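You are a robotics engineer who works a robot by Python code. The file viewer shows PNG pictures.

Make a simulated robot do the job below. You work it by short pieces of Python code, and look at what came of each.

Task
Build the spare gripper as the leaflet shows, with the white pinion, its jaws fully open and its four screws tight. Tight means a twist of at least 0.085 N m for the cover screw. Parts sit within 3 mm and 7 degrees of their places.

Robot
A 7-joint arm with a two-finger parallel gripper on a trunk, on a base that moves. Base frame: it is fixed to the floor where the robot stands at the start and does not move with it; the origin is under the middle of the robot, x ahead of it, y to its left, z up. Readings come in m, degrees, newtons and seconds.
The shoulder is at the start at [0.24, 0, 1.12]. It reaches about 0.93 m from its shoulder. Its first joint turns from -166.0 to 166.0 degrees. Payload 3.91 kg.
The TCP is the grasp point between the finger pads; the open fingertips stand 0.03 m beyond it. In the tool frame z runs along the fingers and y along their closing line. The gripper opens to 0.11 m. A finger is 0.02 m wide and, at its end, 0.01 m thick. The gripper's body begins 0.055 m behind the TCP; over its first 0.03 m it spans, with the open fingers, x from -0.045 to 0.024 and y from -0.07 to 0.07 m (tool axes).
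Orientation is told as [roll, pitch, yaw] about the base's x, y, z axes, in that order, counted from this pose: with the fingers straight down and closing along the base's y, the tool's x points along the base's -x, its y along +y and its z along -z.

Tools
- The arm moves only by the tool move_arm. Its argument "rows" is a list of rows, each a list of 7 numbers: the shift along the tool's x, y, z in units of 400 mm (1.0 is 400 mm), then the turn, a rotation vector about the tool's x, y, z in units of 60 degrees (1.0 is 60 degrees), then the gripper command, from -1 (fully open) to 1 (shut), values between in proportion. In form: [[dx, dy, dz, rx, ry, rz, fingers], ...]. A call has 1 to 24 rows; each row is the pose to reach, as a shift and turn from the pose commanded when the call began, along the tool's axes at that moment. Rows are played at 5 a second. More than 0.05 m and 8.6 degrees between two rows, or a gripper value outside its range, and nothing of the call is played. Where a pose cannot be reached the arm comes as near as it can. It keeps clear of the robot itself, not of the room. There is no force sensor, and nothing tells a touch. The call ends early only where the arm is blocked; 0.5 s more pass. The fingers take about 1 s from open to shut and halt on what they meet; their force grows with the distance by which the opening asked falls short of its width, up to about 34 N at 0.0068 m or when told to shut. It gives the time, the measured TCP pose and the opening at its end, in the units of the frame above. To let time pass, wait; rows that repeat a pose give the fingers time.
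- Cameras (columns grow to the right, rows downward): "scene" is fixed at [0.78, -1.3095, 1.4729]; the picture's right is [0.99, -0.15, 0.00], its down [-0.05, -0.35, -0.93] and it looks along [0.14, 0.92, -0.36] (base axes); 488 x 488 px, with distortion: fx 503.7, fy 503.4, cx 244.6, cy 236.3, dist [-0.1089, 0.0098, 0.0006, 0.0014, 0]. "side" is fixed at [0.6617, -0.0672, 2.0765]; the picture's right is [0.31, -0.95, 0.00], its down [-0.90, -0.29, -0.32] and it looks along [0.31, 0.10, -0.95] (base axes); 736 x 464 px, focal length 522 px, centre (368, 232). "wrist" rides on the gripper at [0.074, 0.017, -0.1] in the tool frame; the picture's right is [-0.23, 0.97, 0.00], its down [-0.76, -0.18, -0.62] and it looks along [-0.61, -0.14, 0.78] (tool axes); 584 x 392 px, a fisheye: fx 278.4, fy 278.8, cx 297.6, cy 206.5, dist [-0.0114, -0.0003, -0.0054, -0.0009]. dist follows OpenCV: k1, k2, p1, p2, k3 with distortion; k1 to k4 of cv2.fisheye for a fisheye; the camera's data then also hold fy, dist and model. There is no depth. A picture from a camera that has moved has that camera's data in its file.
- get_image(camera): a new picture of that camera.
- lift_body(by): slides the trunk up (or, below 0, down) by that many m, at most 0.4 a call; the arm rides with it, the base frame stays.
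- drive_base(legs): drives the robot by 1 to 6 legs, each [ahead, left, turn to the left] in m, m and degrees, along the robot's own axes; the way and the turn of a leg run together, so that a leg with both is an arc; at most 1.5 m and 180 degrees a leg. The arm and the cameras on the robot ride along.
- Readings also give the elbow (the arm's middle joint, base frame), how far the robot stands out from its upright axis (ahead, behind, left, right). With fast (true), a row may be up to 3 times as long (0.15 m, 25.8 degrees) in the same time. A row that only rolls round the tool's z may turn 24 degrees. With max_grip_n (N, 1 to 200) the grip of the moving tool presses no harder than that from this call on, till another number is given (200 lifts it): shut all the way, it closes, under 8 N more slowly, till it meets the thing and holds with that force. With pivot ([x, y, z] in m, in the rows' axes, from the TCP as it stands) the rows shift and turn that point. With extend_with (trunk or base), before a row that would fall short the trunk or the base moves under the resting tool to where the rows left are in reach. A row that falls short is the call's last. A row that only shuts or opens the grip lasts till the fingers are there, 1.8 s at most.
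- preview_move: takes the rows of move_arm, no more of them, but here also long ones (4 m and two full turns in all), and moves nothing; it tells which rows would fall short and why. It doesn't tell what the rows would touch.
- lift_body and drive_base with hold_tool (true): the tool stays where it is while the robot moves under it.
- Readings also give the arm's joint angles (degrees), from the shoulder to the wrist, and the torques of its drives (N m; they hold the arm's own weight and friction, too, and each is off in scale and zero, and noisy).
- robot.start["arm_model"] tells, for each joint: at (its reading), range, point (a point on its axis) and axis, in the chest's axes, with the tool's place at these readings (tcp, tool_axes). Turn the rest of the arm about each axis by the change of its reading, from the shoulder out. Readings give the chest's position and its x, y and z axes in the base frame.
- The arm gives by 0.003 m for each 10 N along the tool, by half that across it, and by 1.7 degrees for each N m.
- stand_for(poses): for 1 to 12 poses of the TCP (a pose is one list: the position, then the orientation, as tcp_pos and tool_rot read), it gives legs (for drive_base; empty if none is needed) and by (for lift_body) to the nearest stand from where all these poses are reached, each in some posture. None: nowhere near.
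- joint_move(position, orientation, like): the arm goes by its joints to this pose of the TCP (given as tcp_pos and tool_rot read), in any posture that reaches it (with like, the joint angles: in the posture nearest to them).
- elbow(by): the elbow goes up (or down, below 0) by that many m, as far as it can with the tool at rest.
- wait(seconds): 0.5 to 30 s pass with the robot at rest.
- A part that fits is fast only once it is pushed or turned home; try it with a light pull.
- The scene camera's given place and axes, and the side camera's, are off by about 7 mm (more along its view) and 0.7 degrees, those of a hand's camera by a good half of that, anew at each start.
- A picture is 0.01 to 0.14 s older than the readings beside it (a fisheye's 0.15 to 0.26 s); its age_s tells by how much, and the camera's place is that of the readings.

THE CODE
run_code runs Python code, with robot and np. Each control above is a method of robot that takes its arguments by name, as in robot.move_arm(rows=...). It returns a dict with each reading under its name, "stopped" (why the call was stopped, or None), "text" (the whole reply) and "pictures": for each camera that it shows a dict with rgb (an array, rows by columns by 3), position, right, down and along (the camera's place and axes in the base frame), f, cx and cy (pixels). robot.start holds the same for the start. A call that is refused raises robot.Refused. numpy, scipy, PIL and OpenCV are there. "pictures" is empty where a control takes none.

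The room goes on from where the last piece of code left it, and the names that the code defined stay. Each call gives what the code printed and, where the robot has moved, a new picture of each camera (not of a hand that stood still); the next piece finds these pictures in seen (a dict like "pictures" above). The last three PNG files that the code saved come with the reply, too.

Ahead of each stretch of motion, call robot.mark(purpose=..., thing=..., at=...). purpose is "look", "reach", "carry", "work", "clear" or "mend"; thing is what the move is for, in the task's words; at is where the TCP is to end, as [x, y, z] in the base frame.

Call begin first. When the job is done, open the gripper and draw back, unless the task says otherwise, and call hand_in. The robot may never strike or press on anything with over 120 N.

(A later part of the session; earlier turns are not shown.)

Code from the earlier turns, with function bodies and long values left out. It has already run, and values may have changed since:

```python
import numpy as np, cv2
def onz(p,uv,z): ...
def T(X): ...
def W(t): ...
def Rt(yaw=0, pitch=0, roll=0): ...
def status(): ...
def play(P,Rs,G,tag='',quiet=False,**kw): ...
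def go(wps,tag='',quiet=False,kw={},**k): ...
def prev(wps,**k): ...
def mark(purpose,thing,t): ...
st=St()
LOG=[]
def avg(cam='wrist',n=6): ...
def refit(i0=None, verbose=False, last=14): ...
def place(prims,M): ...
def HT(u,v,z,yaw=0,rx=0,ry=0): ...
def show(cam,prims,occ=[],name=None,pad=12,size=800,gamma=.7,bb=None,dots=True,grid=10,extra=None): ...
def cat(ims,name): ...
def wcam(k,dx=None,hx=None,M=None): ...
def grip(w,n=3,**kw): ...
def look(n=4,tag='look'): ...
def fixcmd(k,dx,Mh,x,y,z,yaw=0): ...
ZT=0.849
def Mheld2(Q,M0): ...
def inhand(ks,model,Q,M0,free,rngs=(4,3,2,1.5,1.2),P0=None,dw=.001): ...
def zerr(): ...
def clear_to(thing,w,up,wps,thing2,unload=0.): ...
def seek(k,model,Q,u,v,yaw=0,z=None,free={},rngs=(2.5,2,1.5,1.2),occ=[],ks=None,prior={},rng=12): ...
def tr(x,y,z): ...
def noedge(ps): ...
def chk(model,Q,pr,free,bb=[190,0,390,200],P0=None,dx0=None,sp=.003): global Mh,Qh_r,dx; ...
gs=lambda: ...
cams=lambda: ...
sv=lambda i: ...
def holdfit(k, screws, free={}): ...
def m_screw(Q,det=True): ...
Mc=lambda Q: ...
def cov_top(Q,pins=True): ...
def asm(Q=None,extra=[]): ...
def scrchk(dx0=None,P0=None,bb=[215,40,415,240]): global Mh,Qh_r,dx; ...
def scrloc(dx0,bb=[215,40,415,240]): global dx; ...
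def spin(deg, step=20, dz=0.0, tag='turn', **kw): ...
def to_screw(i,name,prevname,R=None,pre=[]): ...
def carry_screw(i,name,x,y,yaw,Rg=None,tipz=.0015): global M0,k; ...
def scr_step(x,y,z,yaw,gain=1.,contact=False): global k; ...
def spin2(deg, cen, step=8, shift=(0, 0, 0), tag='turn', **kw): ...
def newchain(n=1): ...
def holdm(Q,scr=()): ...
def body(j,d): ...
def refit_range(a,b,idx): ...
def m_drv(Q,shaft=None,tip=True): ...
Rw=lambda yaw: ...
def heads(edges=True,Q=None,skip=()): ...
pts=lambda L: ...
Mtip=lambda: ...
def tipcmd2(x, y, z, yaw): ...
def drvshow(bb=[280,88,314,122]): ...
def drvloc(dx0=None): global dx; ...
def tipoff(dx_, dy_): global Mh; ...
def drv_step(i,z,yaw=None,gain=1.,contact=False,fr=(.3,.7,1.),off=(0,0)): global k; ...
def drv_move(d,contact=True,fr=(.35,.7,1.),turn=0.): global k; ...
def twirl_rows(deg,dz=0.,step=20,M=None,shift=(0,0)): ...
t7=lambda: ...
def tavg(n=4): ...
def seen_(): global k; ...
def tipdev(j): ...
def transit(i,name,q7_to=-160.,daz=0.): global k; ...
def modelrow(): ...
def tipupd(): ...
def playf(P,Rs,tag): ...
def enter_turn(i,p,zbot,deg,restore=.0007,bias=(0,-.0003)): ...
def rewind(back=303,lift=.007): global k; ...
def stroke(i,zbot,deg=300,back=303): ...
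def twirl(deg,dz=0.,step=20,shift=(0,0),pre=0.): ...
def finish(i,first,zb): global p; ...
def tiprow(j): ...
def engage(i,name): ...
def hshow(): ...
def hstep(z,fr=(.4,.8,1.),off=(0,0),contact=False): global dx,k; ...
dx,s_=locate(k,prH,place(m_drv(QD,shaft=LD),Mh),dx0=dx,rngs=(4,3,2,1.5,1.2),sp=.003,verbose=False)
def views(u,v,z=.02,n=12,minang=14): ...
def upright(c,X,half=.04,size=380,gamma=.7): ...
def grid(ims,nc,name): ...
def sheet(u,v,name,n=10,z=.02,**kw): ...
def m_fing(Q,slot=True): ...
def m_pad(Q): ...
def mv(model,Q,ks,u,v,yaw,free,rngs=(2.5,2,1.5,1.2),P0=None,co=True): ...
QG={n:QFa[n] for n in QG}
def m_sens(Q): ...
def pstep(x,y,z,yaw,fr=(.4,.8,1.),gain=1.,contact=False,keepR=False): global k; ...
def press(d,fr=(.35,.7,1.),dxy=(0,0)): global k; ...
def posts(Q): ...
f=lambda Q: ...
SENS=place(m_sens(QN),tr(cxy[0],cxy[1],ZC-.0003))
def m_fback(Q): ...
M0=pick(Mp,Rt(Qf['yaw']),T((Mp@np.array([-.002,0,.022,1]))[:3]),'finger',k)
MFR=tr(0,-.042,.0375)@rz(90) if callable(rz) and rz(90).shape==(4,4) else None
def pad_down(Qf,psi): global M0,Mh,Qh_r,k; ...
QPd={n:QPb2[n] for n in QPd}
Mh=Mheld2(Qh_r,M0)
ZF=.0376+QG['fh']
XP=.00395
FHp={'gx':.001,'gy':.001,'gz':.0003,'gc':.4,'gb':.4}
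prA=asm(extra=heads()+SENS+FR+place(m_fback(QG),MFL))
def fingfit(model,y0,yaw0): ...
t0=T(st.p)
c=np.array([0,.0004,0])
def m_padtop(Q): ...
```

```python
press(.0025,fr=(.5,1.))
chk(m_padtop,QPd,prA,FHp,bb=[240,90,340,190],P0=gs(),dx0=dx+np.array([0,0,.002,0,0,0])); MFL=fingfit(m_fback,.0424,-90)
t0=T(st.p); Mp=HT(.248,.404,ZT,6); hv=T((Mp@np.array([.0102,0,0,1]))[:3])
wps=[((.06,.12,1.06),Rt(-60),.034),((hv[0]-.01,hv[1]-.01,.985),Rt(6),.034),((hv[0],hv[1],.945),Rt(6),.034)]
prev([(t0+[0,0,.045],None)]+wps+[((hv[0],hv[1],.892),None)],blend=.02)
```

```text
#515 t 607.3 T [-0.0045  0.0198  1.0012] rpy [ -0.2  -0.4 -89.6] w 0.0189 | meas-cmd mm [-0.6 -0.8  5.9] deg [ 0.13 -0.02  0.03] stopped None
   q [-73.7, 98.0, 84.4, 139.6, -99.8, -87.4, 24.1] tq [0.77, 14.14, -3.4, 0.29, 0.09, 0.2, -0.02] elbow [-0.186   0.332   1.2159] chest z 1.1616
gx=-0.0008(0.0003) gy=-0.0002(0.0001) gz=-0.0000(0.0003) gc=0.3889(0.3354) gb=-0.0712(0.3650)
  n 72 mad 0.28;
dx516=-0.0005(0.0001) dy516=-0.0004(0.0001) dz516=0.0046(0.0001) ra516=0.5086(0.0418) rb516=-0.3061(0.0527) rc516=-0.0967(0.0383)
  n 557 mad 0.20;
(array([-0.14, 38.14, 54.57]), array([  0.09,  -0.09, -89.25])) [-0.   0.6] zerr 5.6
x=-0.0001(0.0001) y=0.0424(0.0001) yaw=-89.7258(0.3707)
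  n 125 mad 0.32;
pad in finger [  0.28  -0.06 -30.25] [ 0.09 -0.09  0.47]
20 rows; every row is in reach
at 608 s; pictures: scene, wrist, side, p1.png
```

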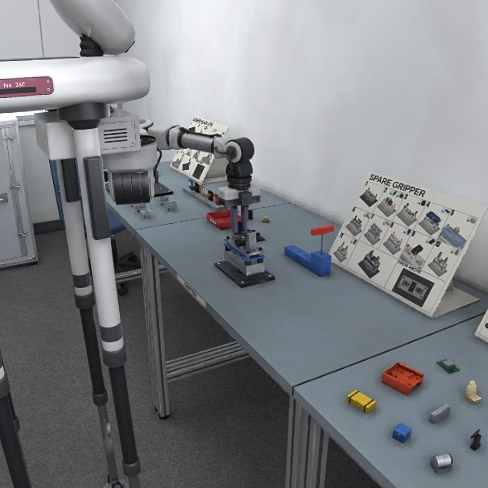

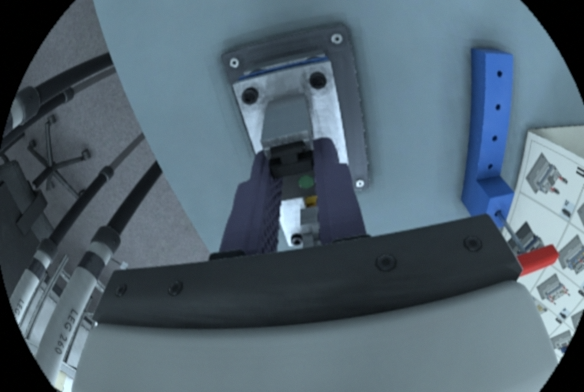

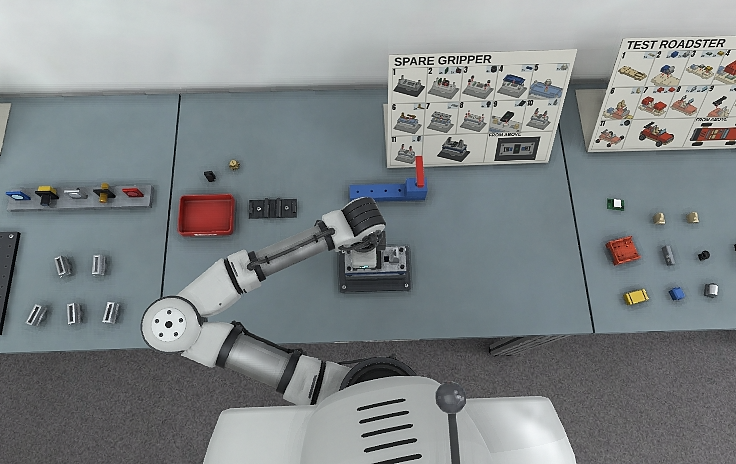

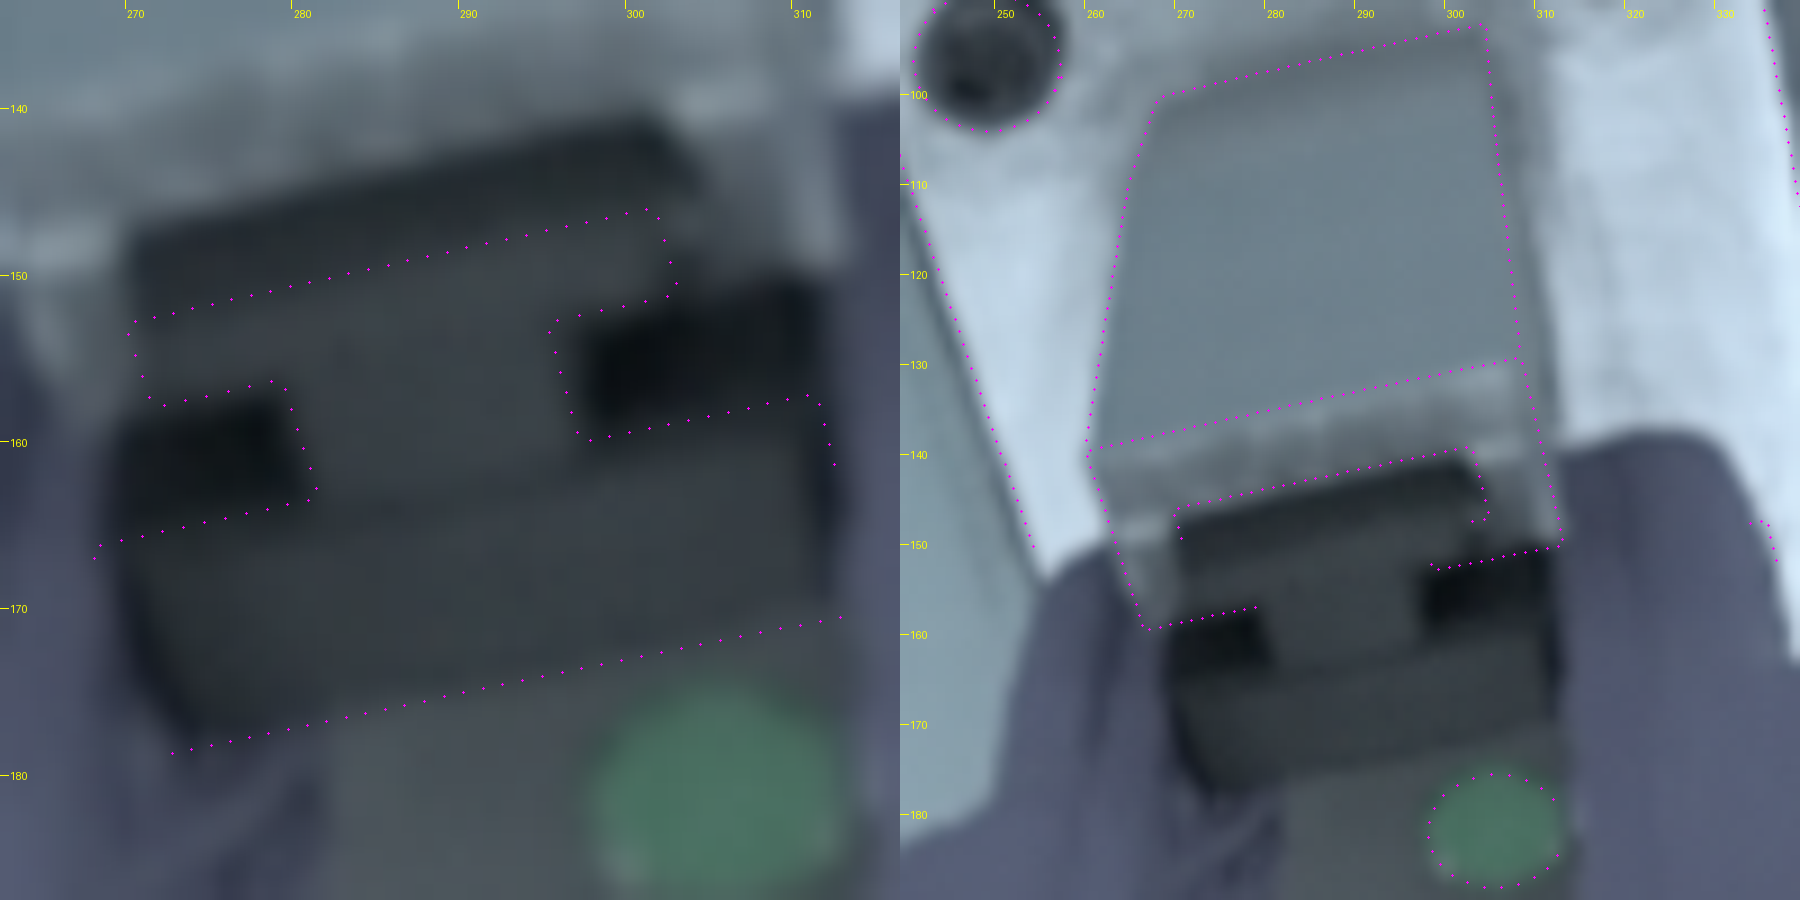

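```python
clear_to('pad',.034,.055,wps,'pad',unload=.005); k=look(); refit()
Qf,S=seek(k,m_pad,QPd,.248,.404,6,free={'yaw':4})
cat([show(*S[0],size=800,pad=8,gamma=.55),show(*S[0],size=800,pad=8,dots=False,gamma=.55)],'p1.png')
```

```text
#518 t 612.7 T [0.2583 0.4044 0.9454] rpy [0.1 0.1 5.7] w 0.0336 | meas-cmd mm [ 0.1 -0.6  0.4] deg [ 0.09  0.11 -0.3 ] stopped None
   q [-54.3, 91.0, 94.8, 39.6, -94.2, -87.8, 9.6] tq [0.93, 32.31, -4.94, 0.81, 0.14, 0.13, 0.07] elbow [-0.0762  0.2783  1.1594] chest z 1.1582
coarse [-1.5 -5.5]
u=0.2440(0.0001) v=0.4035(0.0001) yaw=7.0833(0.5269)
  n 113 mad 0.19;
at 613 s; pictures: scene, wrist, side, p1.png
```

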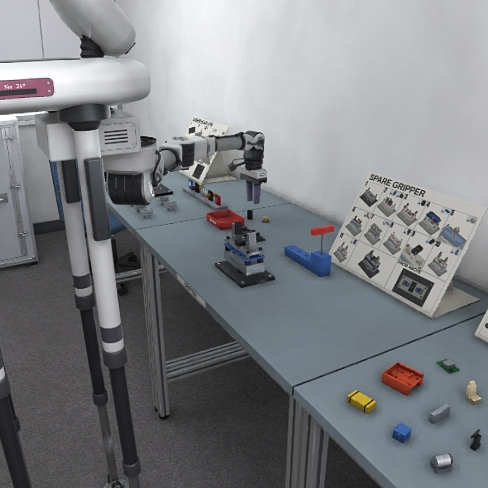

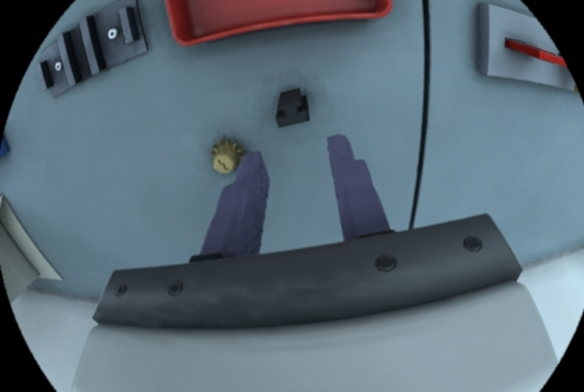

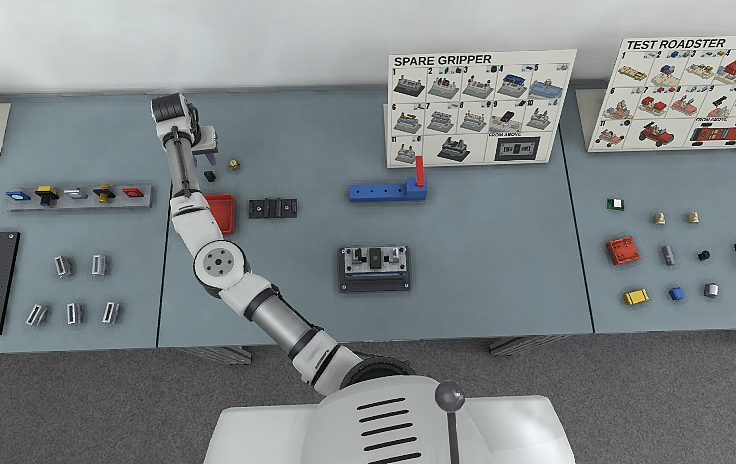

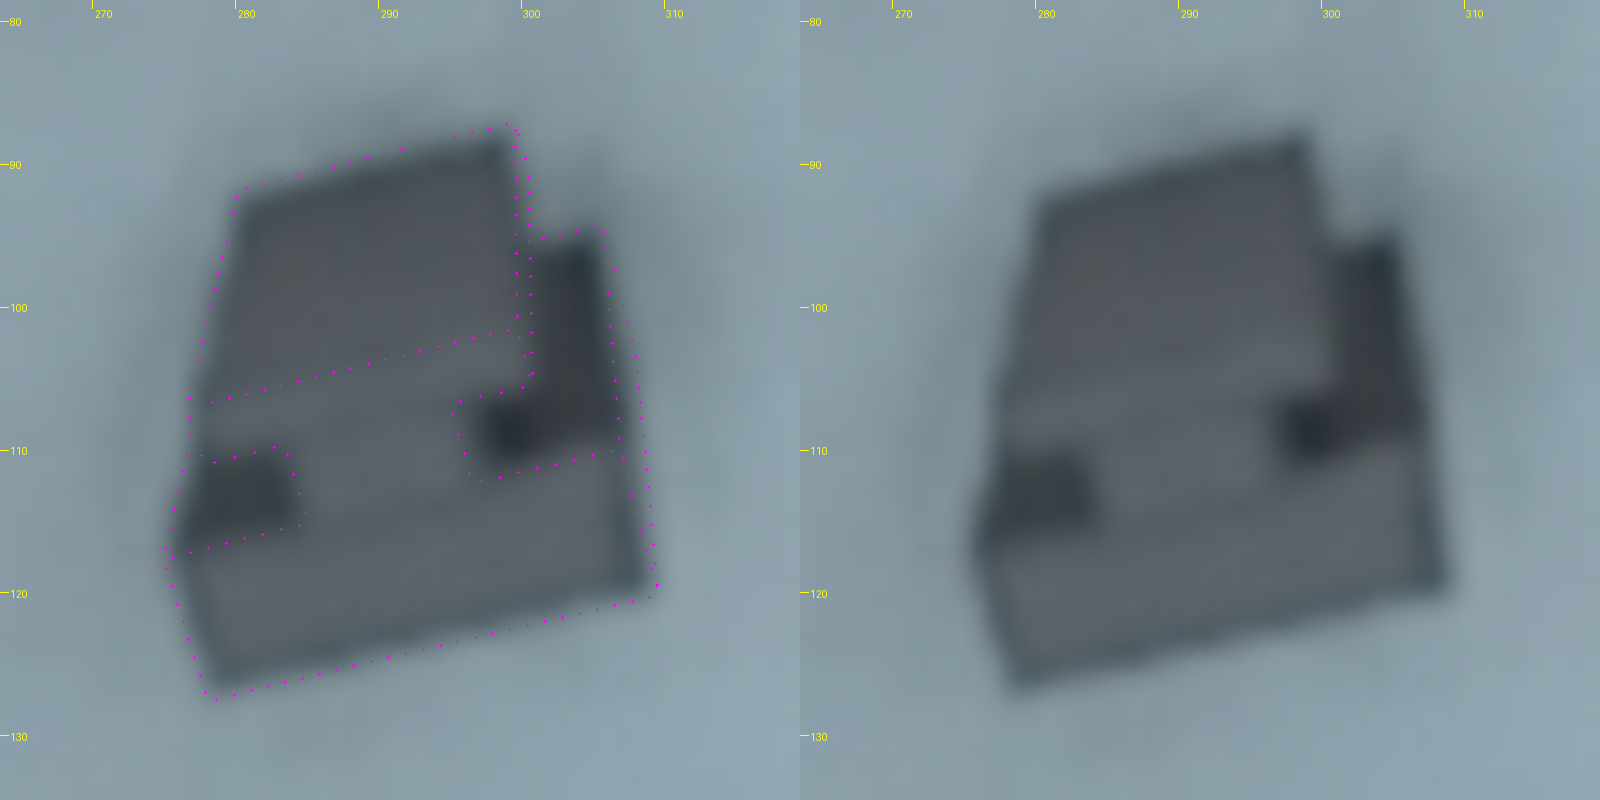

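```python
print(T(onz(wcam(k),[227,155],ZT+.01)))
kS=k; Qf['yaw']=6.7; pad_down(Qf,Qf['yaw'])
xe=Mh[0,3]+(Mh[2,3]-.043)*.44; print(xe)
if .0098<xe<.0122 and abs(Mh[1,3])<.002:
    grip(None,1); LOG[-1]['contact']=True; k=len(LOG)-1; avg(n=4)
    Qh_r,s1=inhand([k],m_pad,QPd,M0,{'gx':.002,'gy':.002,'gz':.0003,'gc':.4,'gb':.4},rngs=(3,2,1.5,1.2),P0={**gs(),'gy':0}); Mh=Mheld2(Qh_r,M0); print(np.round(Mh[:3,3]*1000,2))
    cat([show(*s1[0],size=800,pad=20,gamma=.55),show(*s1[0],size=800,pad=20,dots=False,gamma=.55)],'p1.png')
```

```text
[0.2787 0.3483 0.859 ]
#520 t 614.6 T [0.2545 0.4041 0.8917] rpy [0.1 0.1 6.6] w 0.0336 | meas-cmd mm [ 0.4 -0.6 -0.3] deg [ 0.09  0.11 -0.1 ] stopped None
   q [-55.0, 87.0, 97.4, 40.6, -93.6, -83.0, 8.3] tq [0.4, 33.92, -5.56, 0.44, -0.02, 0.02, -0.04] elbow [-0.0832  0.2766  1.1385] chest z 1.1626
gx=0.0002(0.0002) gy=0.0000(0.0001) gz=-0.0009(0.0003) gc=-0.0072(0.3125)
  n 178 mad 0.20;
[10.    0.01 43.85]
0.010376227625666696
#521 t 615.3 T [0.2545 0.4042 0.8917] rpy [0.1 0.1 6.6] w 0.019 | meas-cmd mm [ 0.3 -0.5 -0.3] deg [ 0.09  0.11 -0.1 ] stopped None
   q [-54.9, 87.0, 97.4, 40.5, -93.6, -83.0, 8.3] tq [0.55, 32.44, -5.32, 0.8, 0.07, 0.04, -0.01] elbow [-0.0809  0.2785  1.1385] chest z 1.1626
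gx=0.0004(0.0001) gy=0.0003(0.0001) gz=0.0002(0.0003) gc=-0.1720(0.2861) gb=-0.1509(0.1852)
  n 159 mad 0.20;
[ 9.82  0.26 42.78]
at 615 s; pictures: scene, wrist, side, p1.png
```

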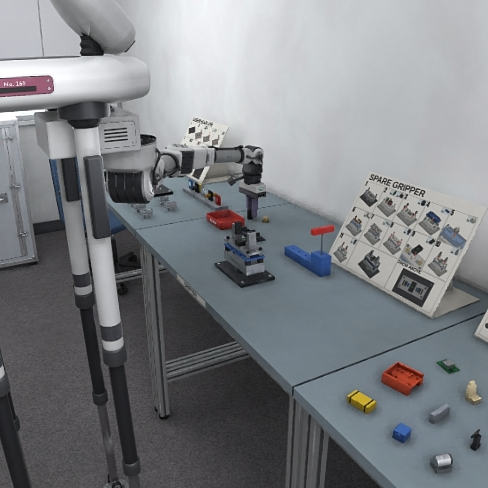

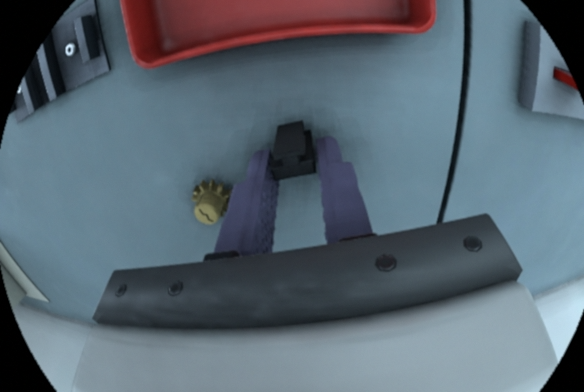

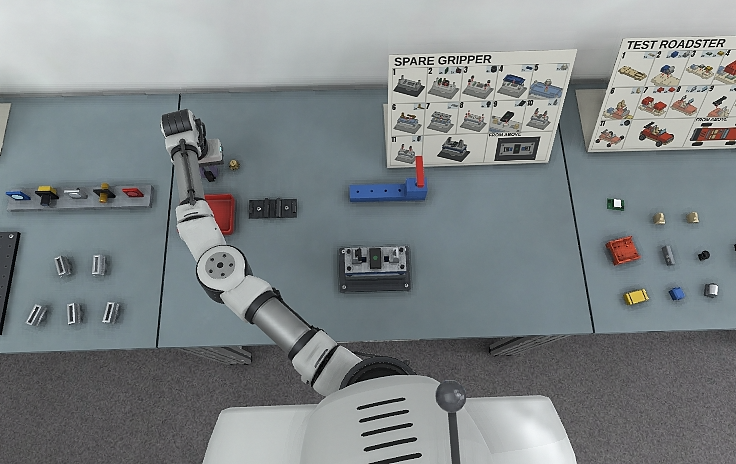

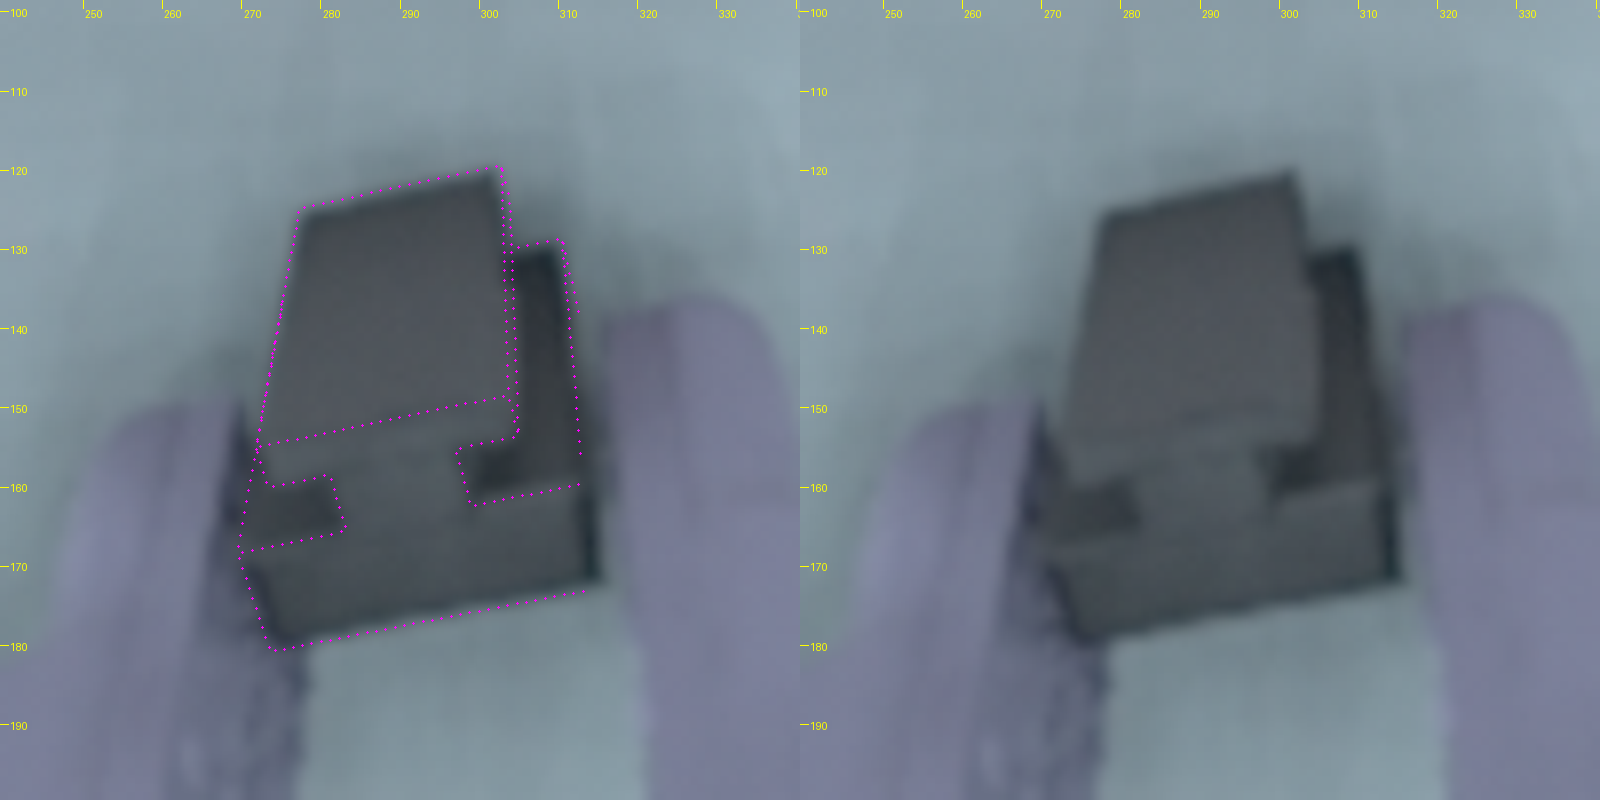

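```python
tS,RS=fixcmd(k,None,Mh,0,-.042+XP,ZF+.008,90); t0=T(st.p); print(tS)
wps=[(t0+[0,0,.07],None),(tS+[.07,.13,.03],Rt(65)),(tS+[0,0,.025],RS),(tS,RS)]
prev(wps+[(tS+[0,0,-.042],RS)],blend=.035)
```

```text
[-0.0043 -0.035   1.0379]
19 rows; every row is in reach
at 615 s; pictures: scene, wrist, side
```

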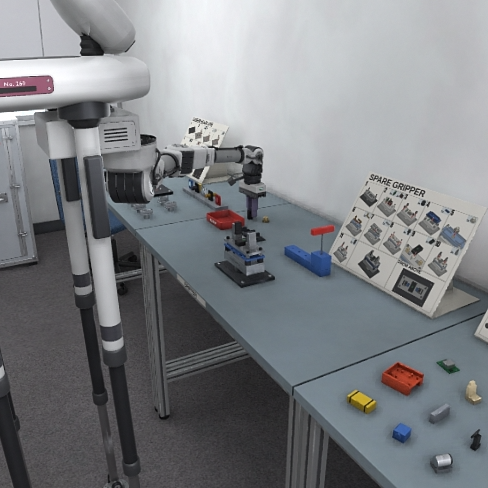

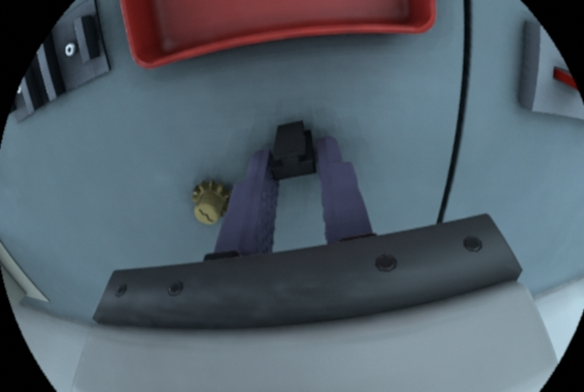

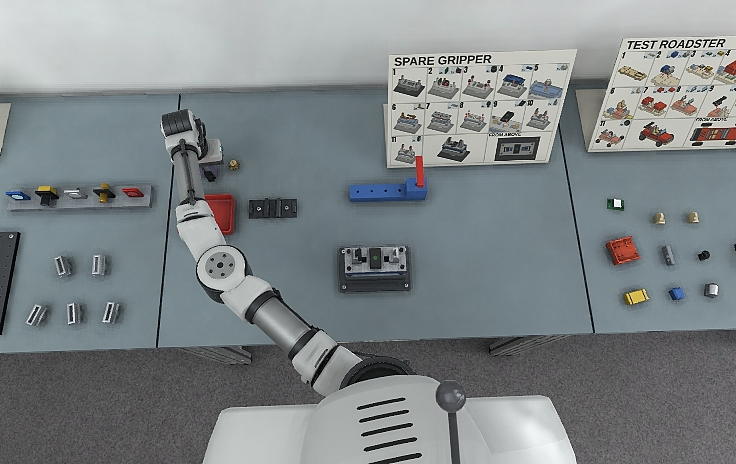

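```python
mark('carry','pad',tS); go(wps,'carry',blend=.035); k=look(); refit()
PL=place(m_pad(QPd),MFL@tr(XP,0,QG['f0']-.0005))
prA=asm(extra=heads()+SENS+place(m_fing(QG),MFL)+PL+place(m_fback(QG),MFR))
chk(m_pad,QPd,prA,FHp,bb=[220,50,370,200],P0=gs()); MFR=fingfit(m_fback,-.042,90)
```

```text
#522 t 619.4 T [-0.0034 -0.0343  1.0386] rpy [ 0.3  0.1 89.9] w 0.0189 | meas-cmd mm [0.9 0.7 0.7] deg [ 0.05  0.3  -0.19] stopped None
   q [-65.3, 110.0, 81.8, 138.1, -109.7, -80.5, -161.9] tq [0.53, 14.81, -6.26, -1.15, 0.07, 0.11, 0.05] elbow [-0.1444  0.2938  1.2905] chest z 1.1632
gx=0.0004(0.0001) gy=-0.0000(0.0001) gz=0.0002(0.0002) gc=-0.2873(0.2819) gb=0.1274(0.1787)
  n 181 mad 0.29;
coarse [0. 1.]
dx523=-0.0002(0.0001) dy523=-0.0010(0.0001) dz523=-0.0006(0.0002) ra523=0.0318(0.0517) rb523=-0.0675(0.0621) rc523=-0.1077(0.0451)
  n 500 mad 0.20;
(array([  0.29, -38.7 ,  92.2 ]), array([ 0.01,  0.21, 89.75])) [0.1 0.1] zerr 0.6
x=-0.0002(0.0001) y=-0.0421(0.0001) yaw=90.6185(0.4626)
  n 84 mad 0.38;
pad in finger [-0.56 -0.53  7.37] [ 0.01  0.21 -0.87]
at 620 s; pictures: scene, wrist, side, p1.png
```

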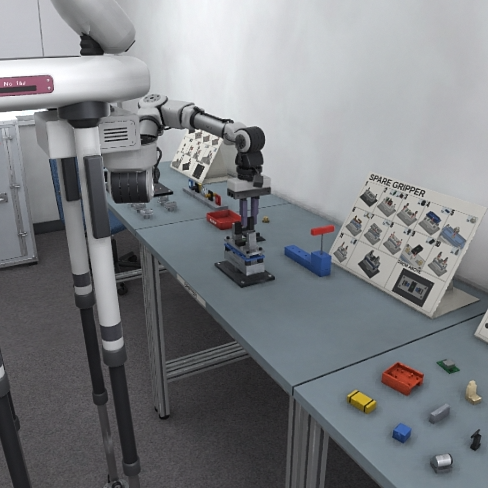

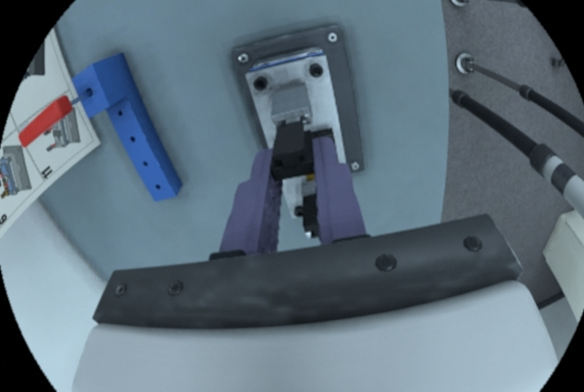

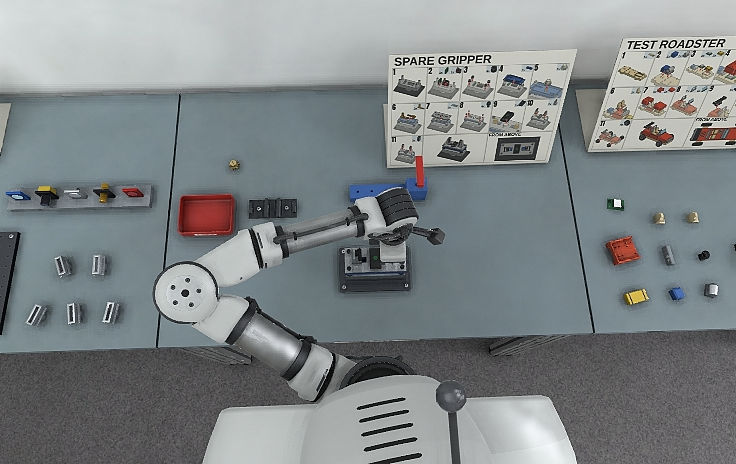

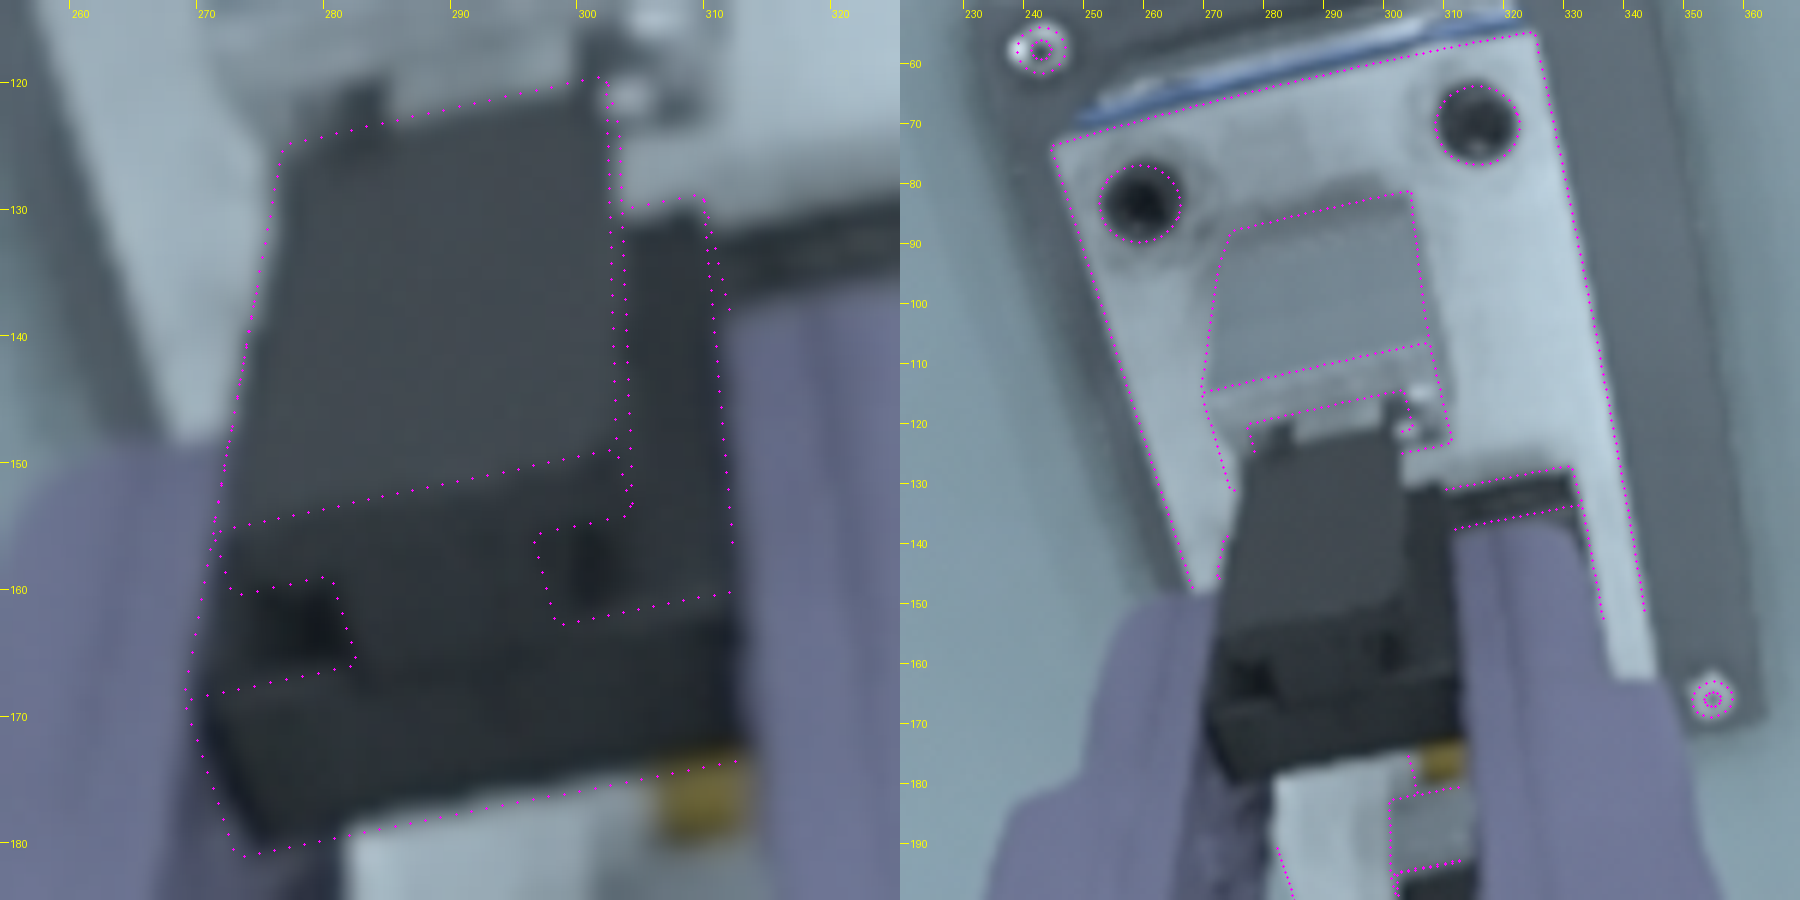

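```python
tg=(MFR@np.array([XP+.00015,0,0,1]))[:3]
pstep(tg[0],tg[1],ZF+.0012,90,keepR=True,gain=.8)
chk(m_pad,QPd,prA,FHp,bb=[250,80,330,160],P0=gs(),dx0=dx); MFR=fingfit(m_fback,-.042,90)
```

```text
#524 t 620.7 T [-0.0057 -0.0343  1.0315] rpy [ 0.3  0.1 90.1] w 0.0189 | meas-cmd mm [-1.2 -0.1 -0.2] deg [0.01 0.22 0.04] stopped None
   q [-65.3, 109.6, 82.9, 138.6, -108.5, -80.0, -162.3] tq [-0.21, 14.79, -6.55, -1.17, 0.09, 0.21, 0.01] elbow [-0.1434  0.2933  1.2902] chest z 1.1631
gx=0.0005(0.0002) gy=-0.0000(0.0001) gz=0.0001(0.0003) gc=-0.3548(0.2986) gb=0.0663(0.2093)
  n 153 mad 0.30;
dx525=-0.0011(0.0001) dy525=-0.0011(0.0001) dz525=-0.0016(0.0002) ra525=0.0152(0.0486) rb525=0.0606(0.0605) rc525=-0.1299(0.0480)
  n 492 mad 0.20;
(array([ -1.13, -38.21,  84.91]), array([ 0.14,  0.16, 89.66])) [ 0.1 -0. ] zerr -0.4
x=-0.0002(0.0001) y=-0.0421(0.0001) yaw=90.3837(0.4286)
  n 92 mad 0.29;
pad in finger [-0.08  0.86  0.08] [ 0.14  0.16 -0.72]
at 621 s; pictures: scene, wrist, side, p1.png
```

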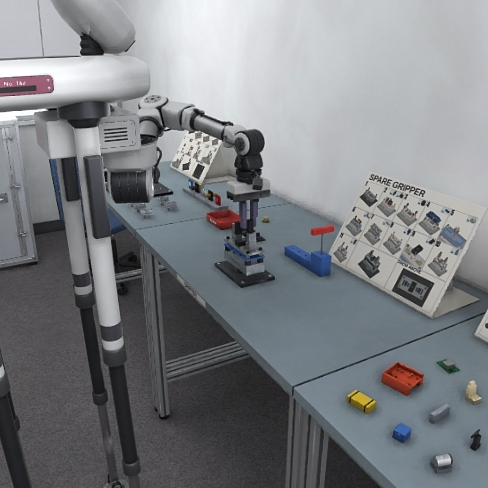

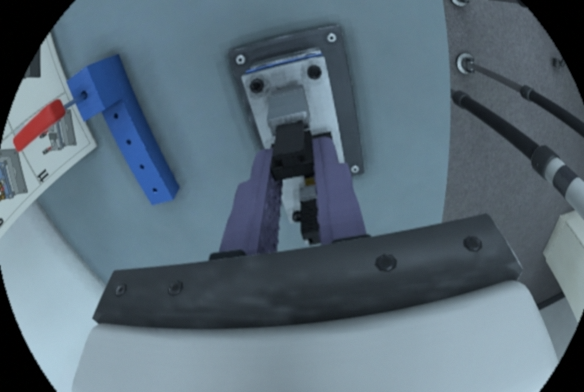

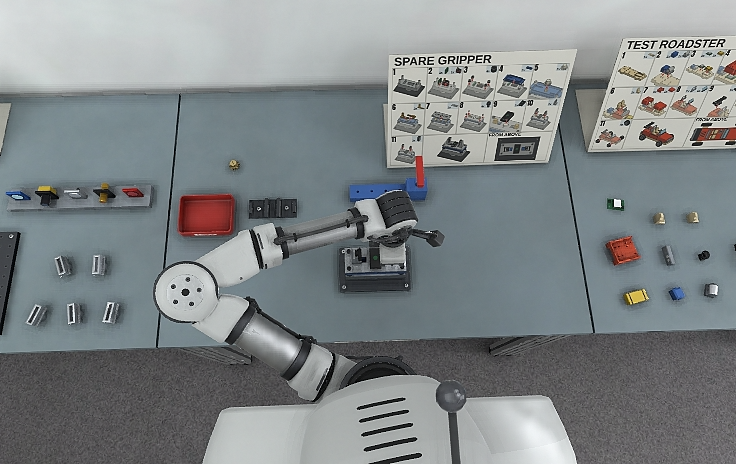

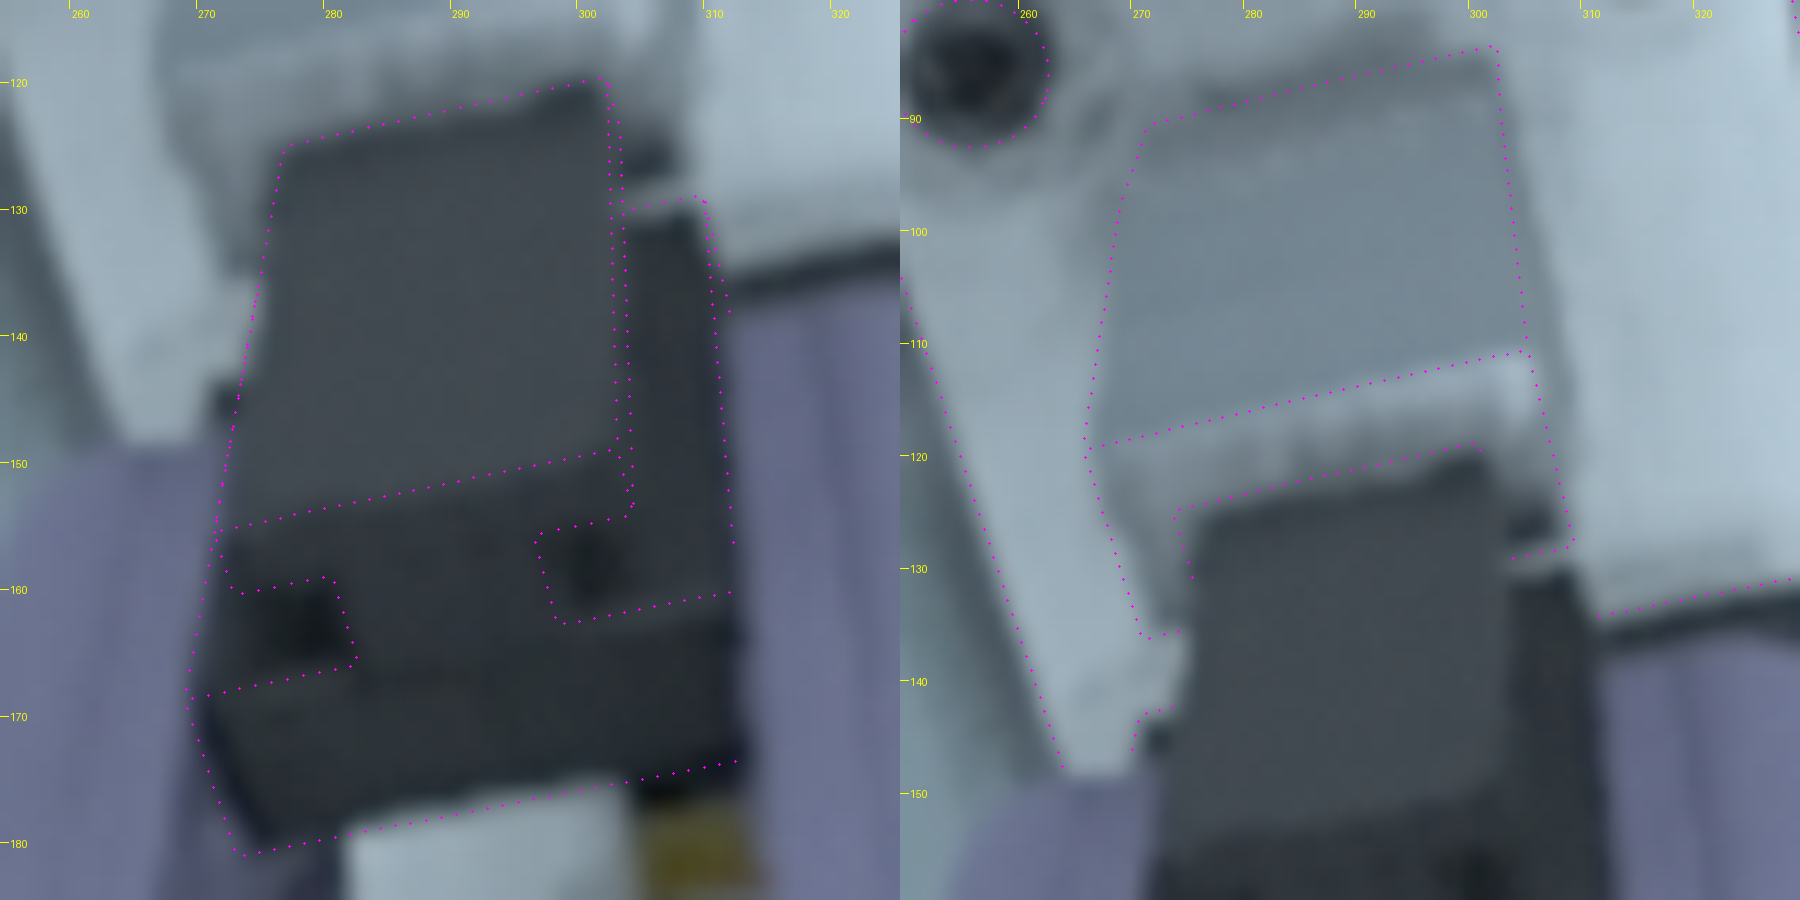

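```python
mark('work','pad',T(st.p)+[0,0,-.030])
press(.005,fr=(.0,.25,.6,1.),dxy=(.0008,.0001))
chk(m_pad,QPd,prA,FHp,bb=[250,80,330,160],P0=gs(),dx0=dx); MFR=fingfit(m_fback,-.042,90)
```

```text
#526 t 622.4 T [-0.0044 -0.0339  1.0267] rpy [ 0.4  0.1 90. ] w 0.0189 | meas-cmd mm [-0.7  0.2  0. ] deg [ 0.01  0.32 -0.06] stopped None
   q [-64.9, 109.4, 83.7, 138.6, -107.8, -79.7, -162.5] tq [1.09, 15.28, -5.89, -1.14, -0.03, 0.15, -0.07] elbow [-0.1406  0.2981  1.2879] chest z 1.1631
gx=0.0003(0.0002) gy=0.0000(0.0001) gz=0.0001(0.0003) gc=-0.2311(0.2995) gb=0.2897(0.2691)
  n 133 mad 0.34;
dx527=-0.0010(0.0001) dy527=-0.0012(0.0001) dz527=-0.0007(0.0001) ra527=-0.1483(0.0466) rb527=0.0341(0.0591) rc527=-0.1575(0.0464)
  n 506 mad 0.21;
(array([ -0.32, -38.49,  80.78]), array([ 0.11,  0.55, 89.76])) [-0.2  0.6] zerr 0.1
x=-0.0003(0.0001) y=-0.0422(0.0001) yaw=90.4391(0.4165)
  n 105 mad 0.27;
pad in finger [-0.28 -0.03 -4.05] [ 0.11  0.55 -0.68]
at 623 s; pictures: scene, wrist, side, p1.png
```

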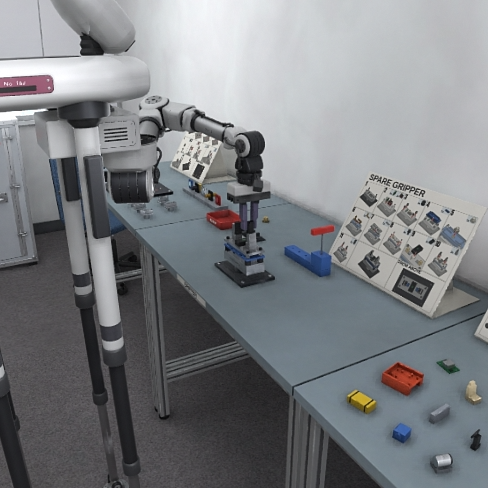

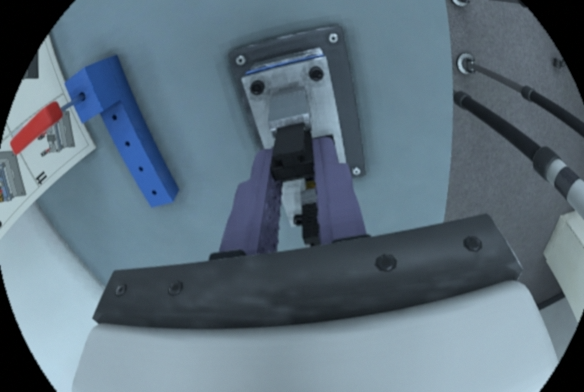

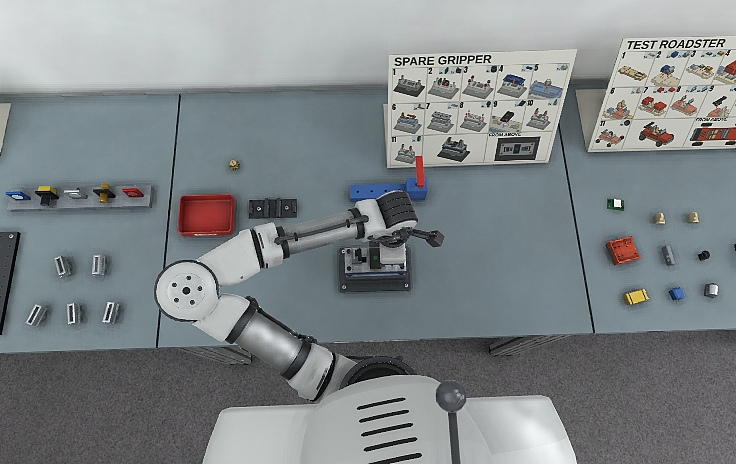

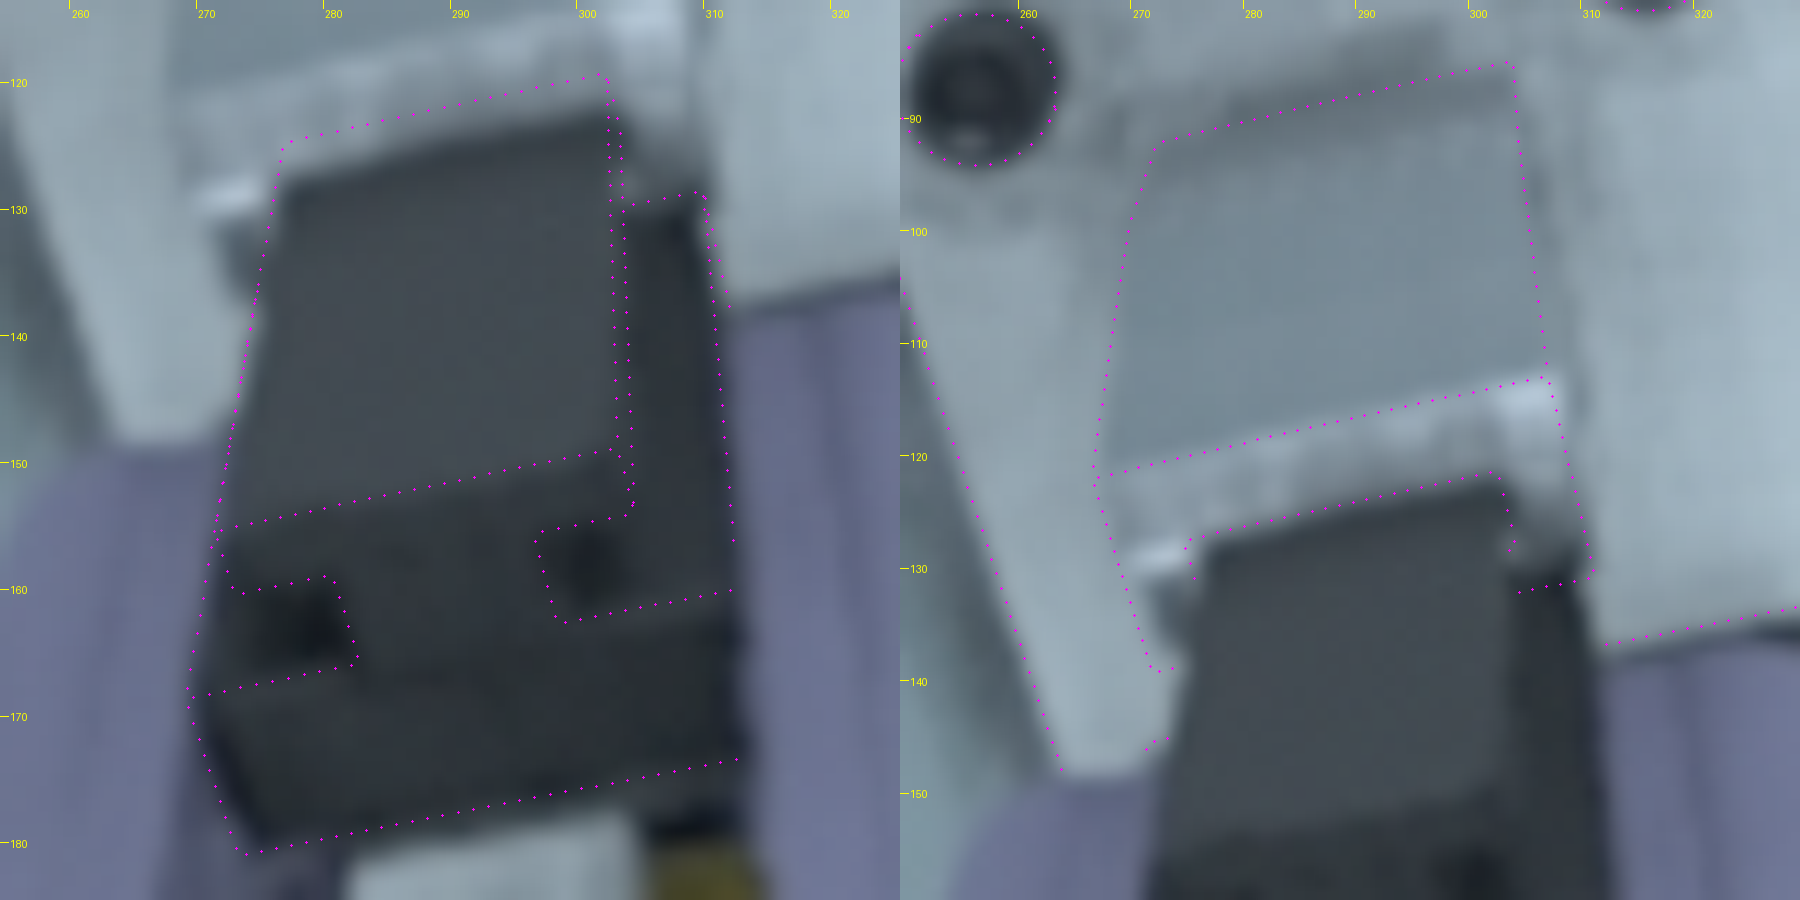

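```python
t0=T(st.p); c=np.array([0,.0002,0])
play([W(t0+c+[0,0,-z]) for z in (.003,.008,.0135)],[st.R]*3,[st.g]*3,'insert'); LOG[-1]['contact']=True; print(zerr())
if zerr()<.0028:
    play([W(t0+c+[0,0,-z]) for z in (.018,.0225,.026,.029,.0305)],[st.R]*5,[st.g]*5,'insert'); LOG[-1]['contact']=True
k=look(); LOG[-1]['contact']=True
chk(m_padtop,QPd,prA,FHp,bb=[240,90,340,190],P0=gs(),dx0=dx+np.array([0,0,zerr()-.0003,0,0,0])); MFR=fingfit(m_fback,-.042,90)
```

```text
#528 t 623.8 T [-0.0049 -0.0348  1.0149] rpy [ 0.3  0.  89.9] w 0.0189 | meas-cmd mm [-1.2 -0.9  1.7] deg [ 0.11  0.22 -0.16] stopped None
   q [-64.3, 108.6, 85.9, 139.1, -105.6, -78.7, -163.2] tq [0.31, 14.89, -6.05, -0.61, -0.01, 0.32, -0.03] elbow [-0.1374  0.2949  1.2809] chest z 1.1632
0.001138311881348164
#529 t 625.1 T [-0.0059 -0.0343  1.0015] rpy [-0.1  0.2 90. ] w 0.0189 | meas-cmd mm [-2.2 -0.4  5.3] deg [-0.09 -0.18 -0.06] stopped None
   q [-64.2, 108.6, 88.1, 139.5, -103.8, -77.0, -163.4] tq [0.84, 13.57, -4.16, 0.16, 0.16, 0.49, -0.06] elbow [-0.1352  0.2969  1.2775] chest z 1.1616
gx=0.0005(0.0003) gy=-0.0001(0.0001) gz=0.0000(0.0003) gc=-0.1385(0.3388) gb=0.0436(0.3699)
  n 73 mad 0.47;
dx530=-0.0013(0.0001) dy530=-0.0018(0.0001) dz530=0.0042(0.0001) ra530=-0.2501(0.0502) rb530=-0.1902(0.0542) rc530=-0.1393(0.0457)
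  n 520 mad 0.26;
(array([ -0.31, -38.67,  55.15]), array([-0.12,  0.41, 89.87])) [-0.1  1.4] zerr 5.1
x=-0.0003(0.0001) y=-0.0424(0.0001) yaw=89.8542(0.3917)
  n 129 mad 0.40;
pad in finger [ -0.18   0.01 -29.68] [-0.12  0.41  0.01]
at 626 s; pictures: scene, wrist, side, p1.png
```

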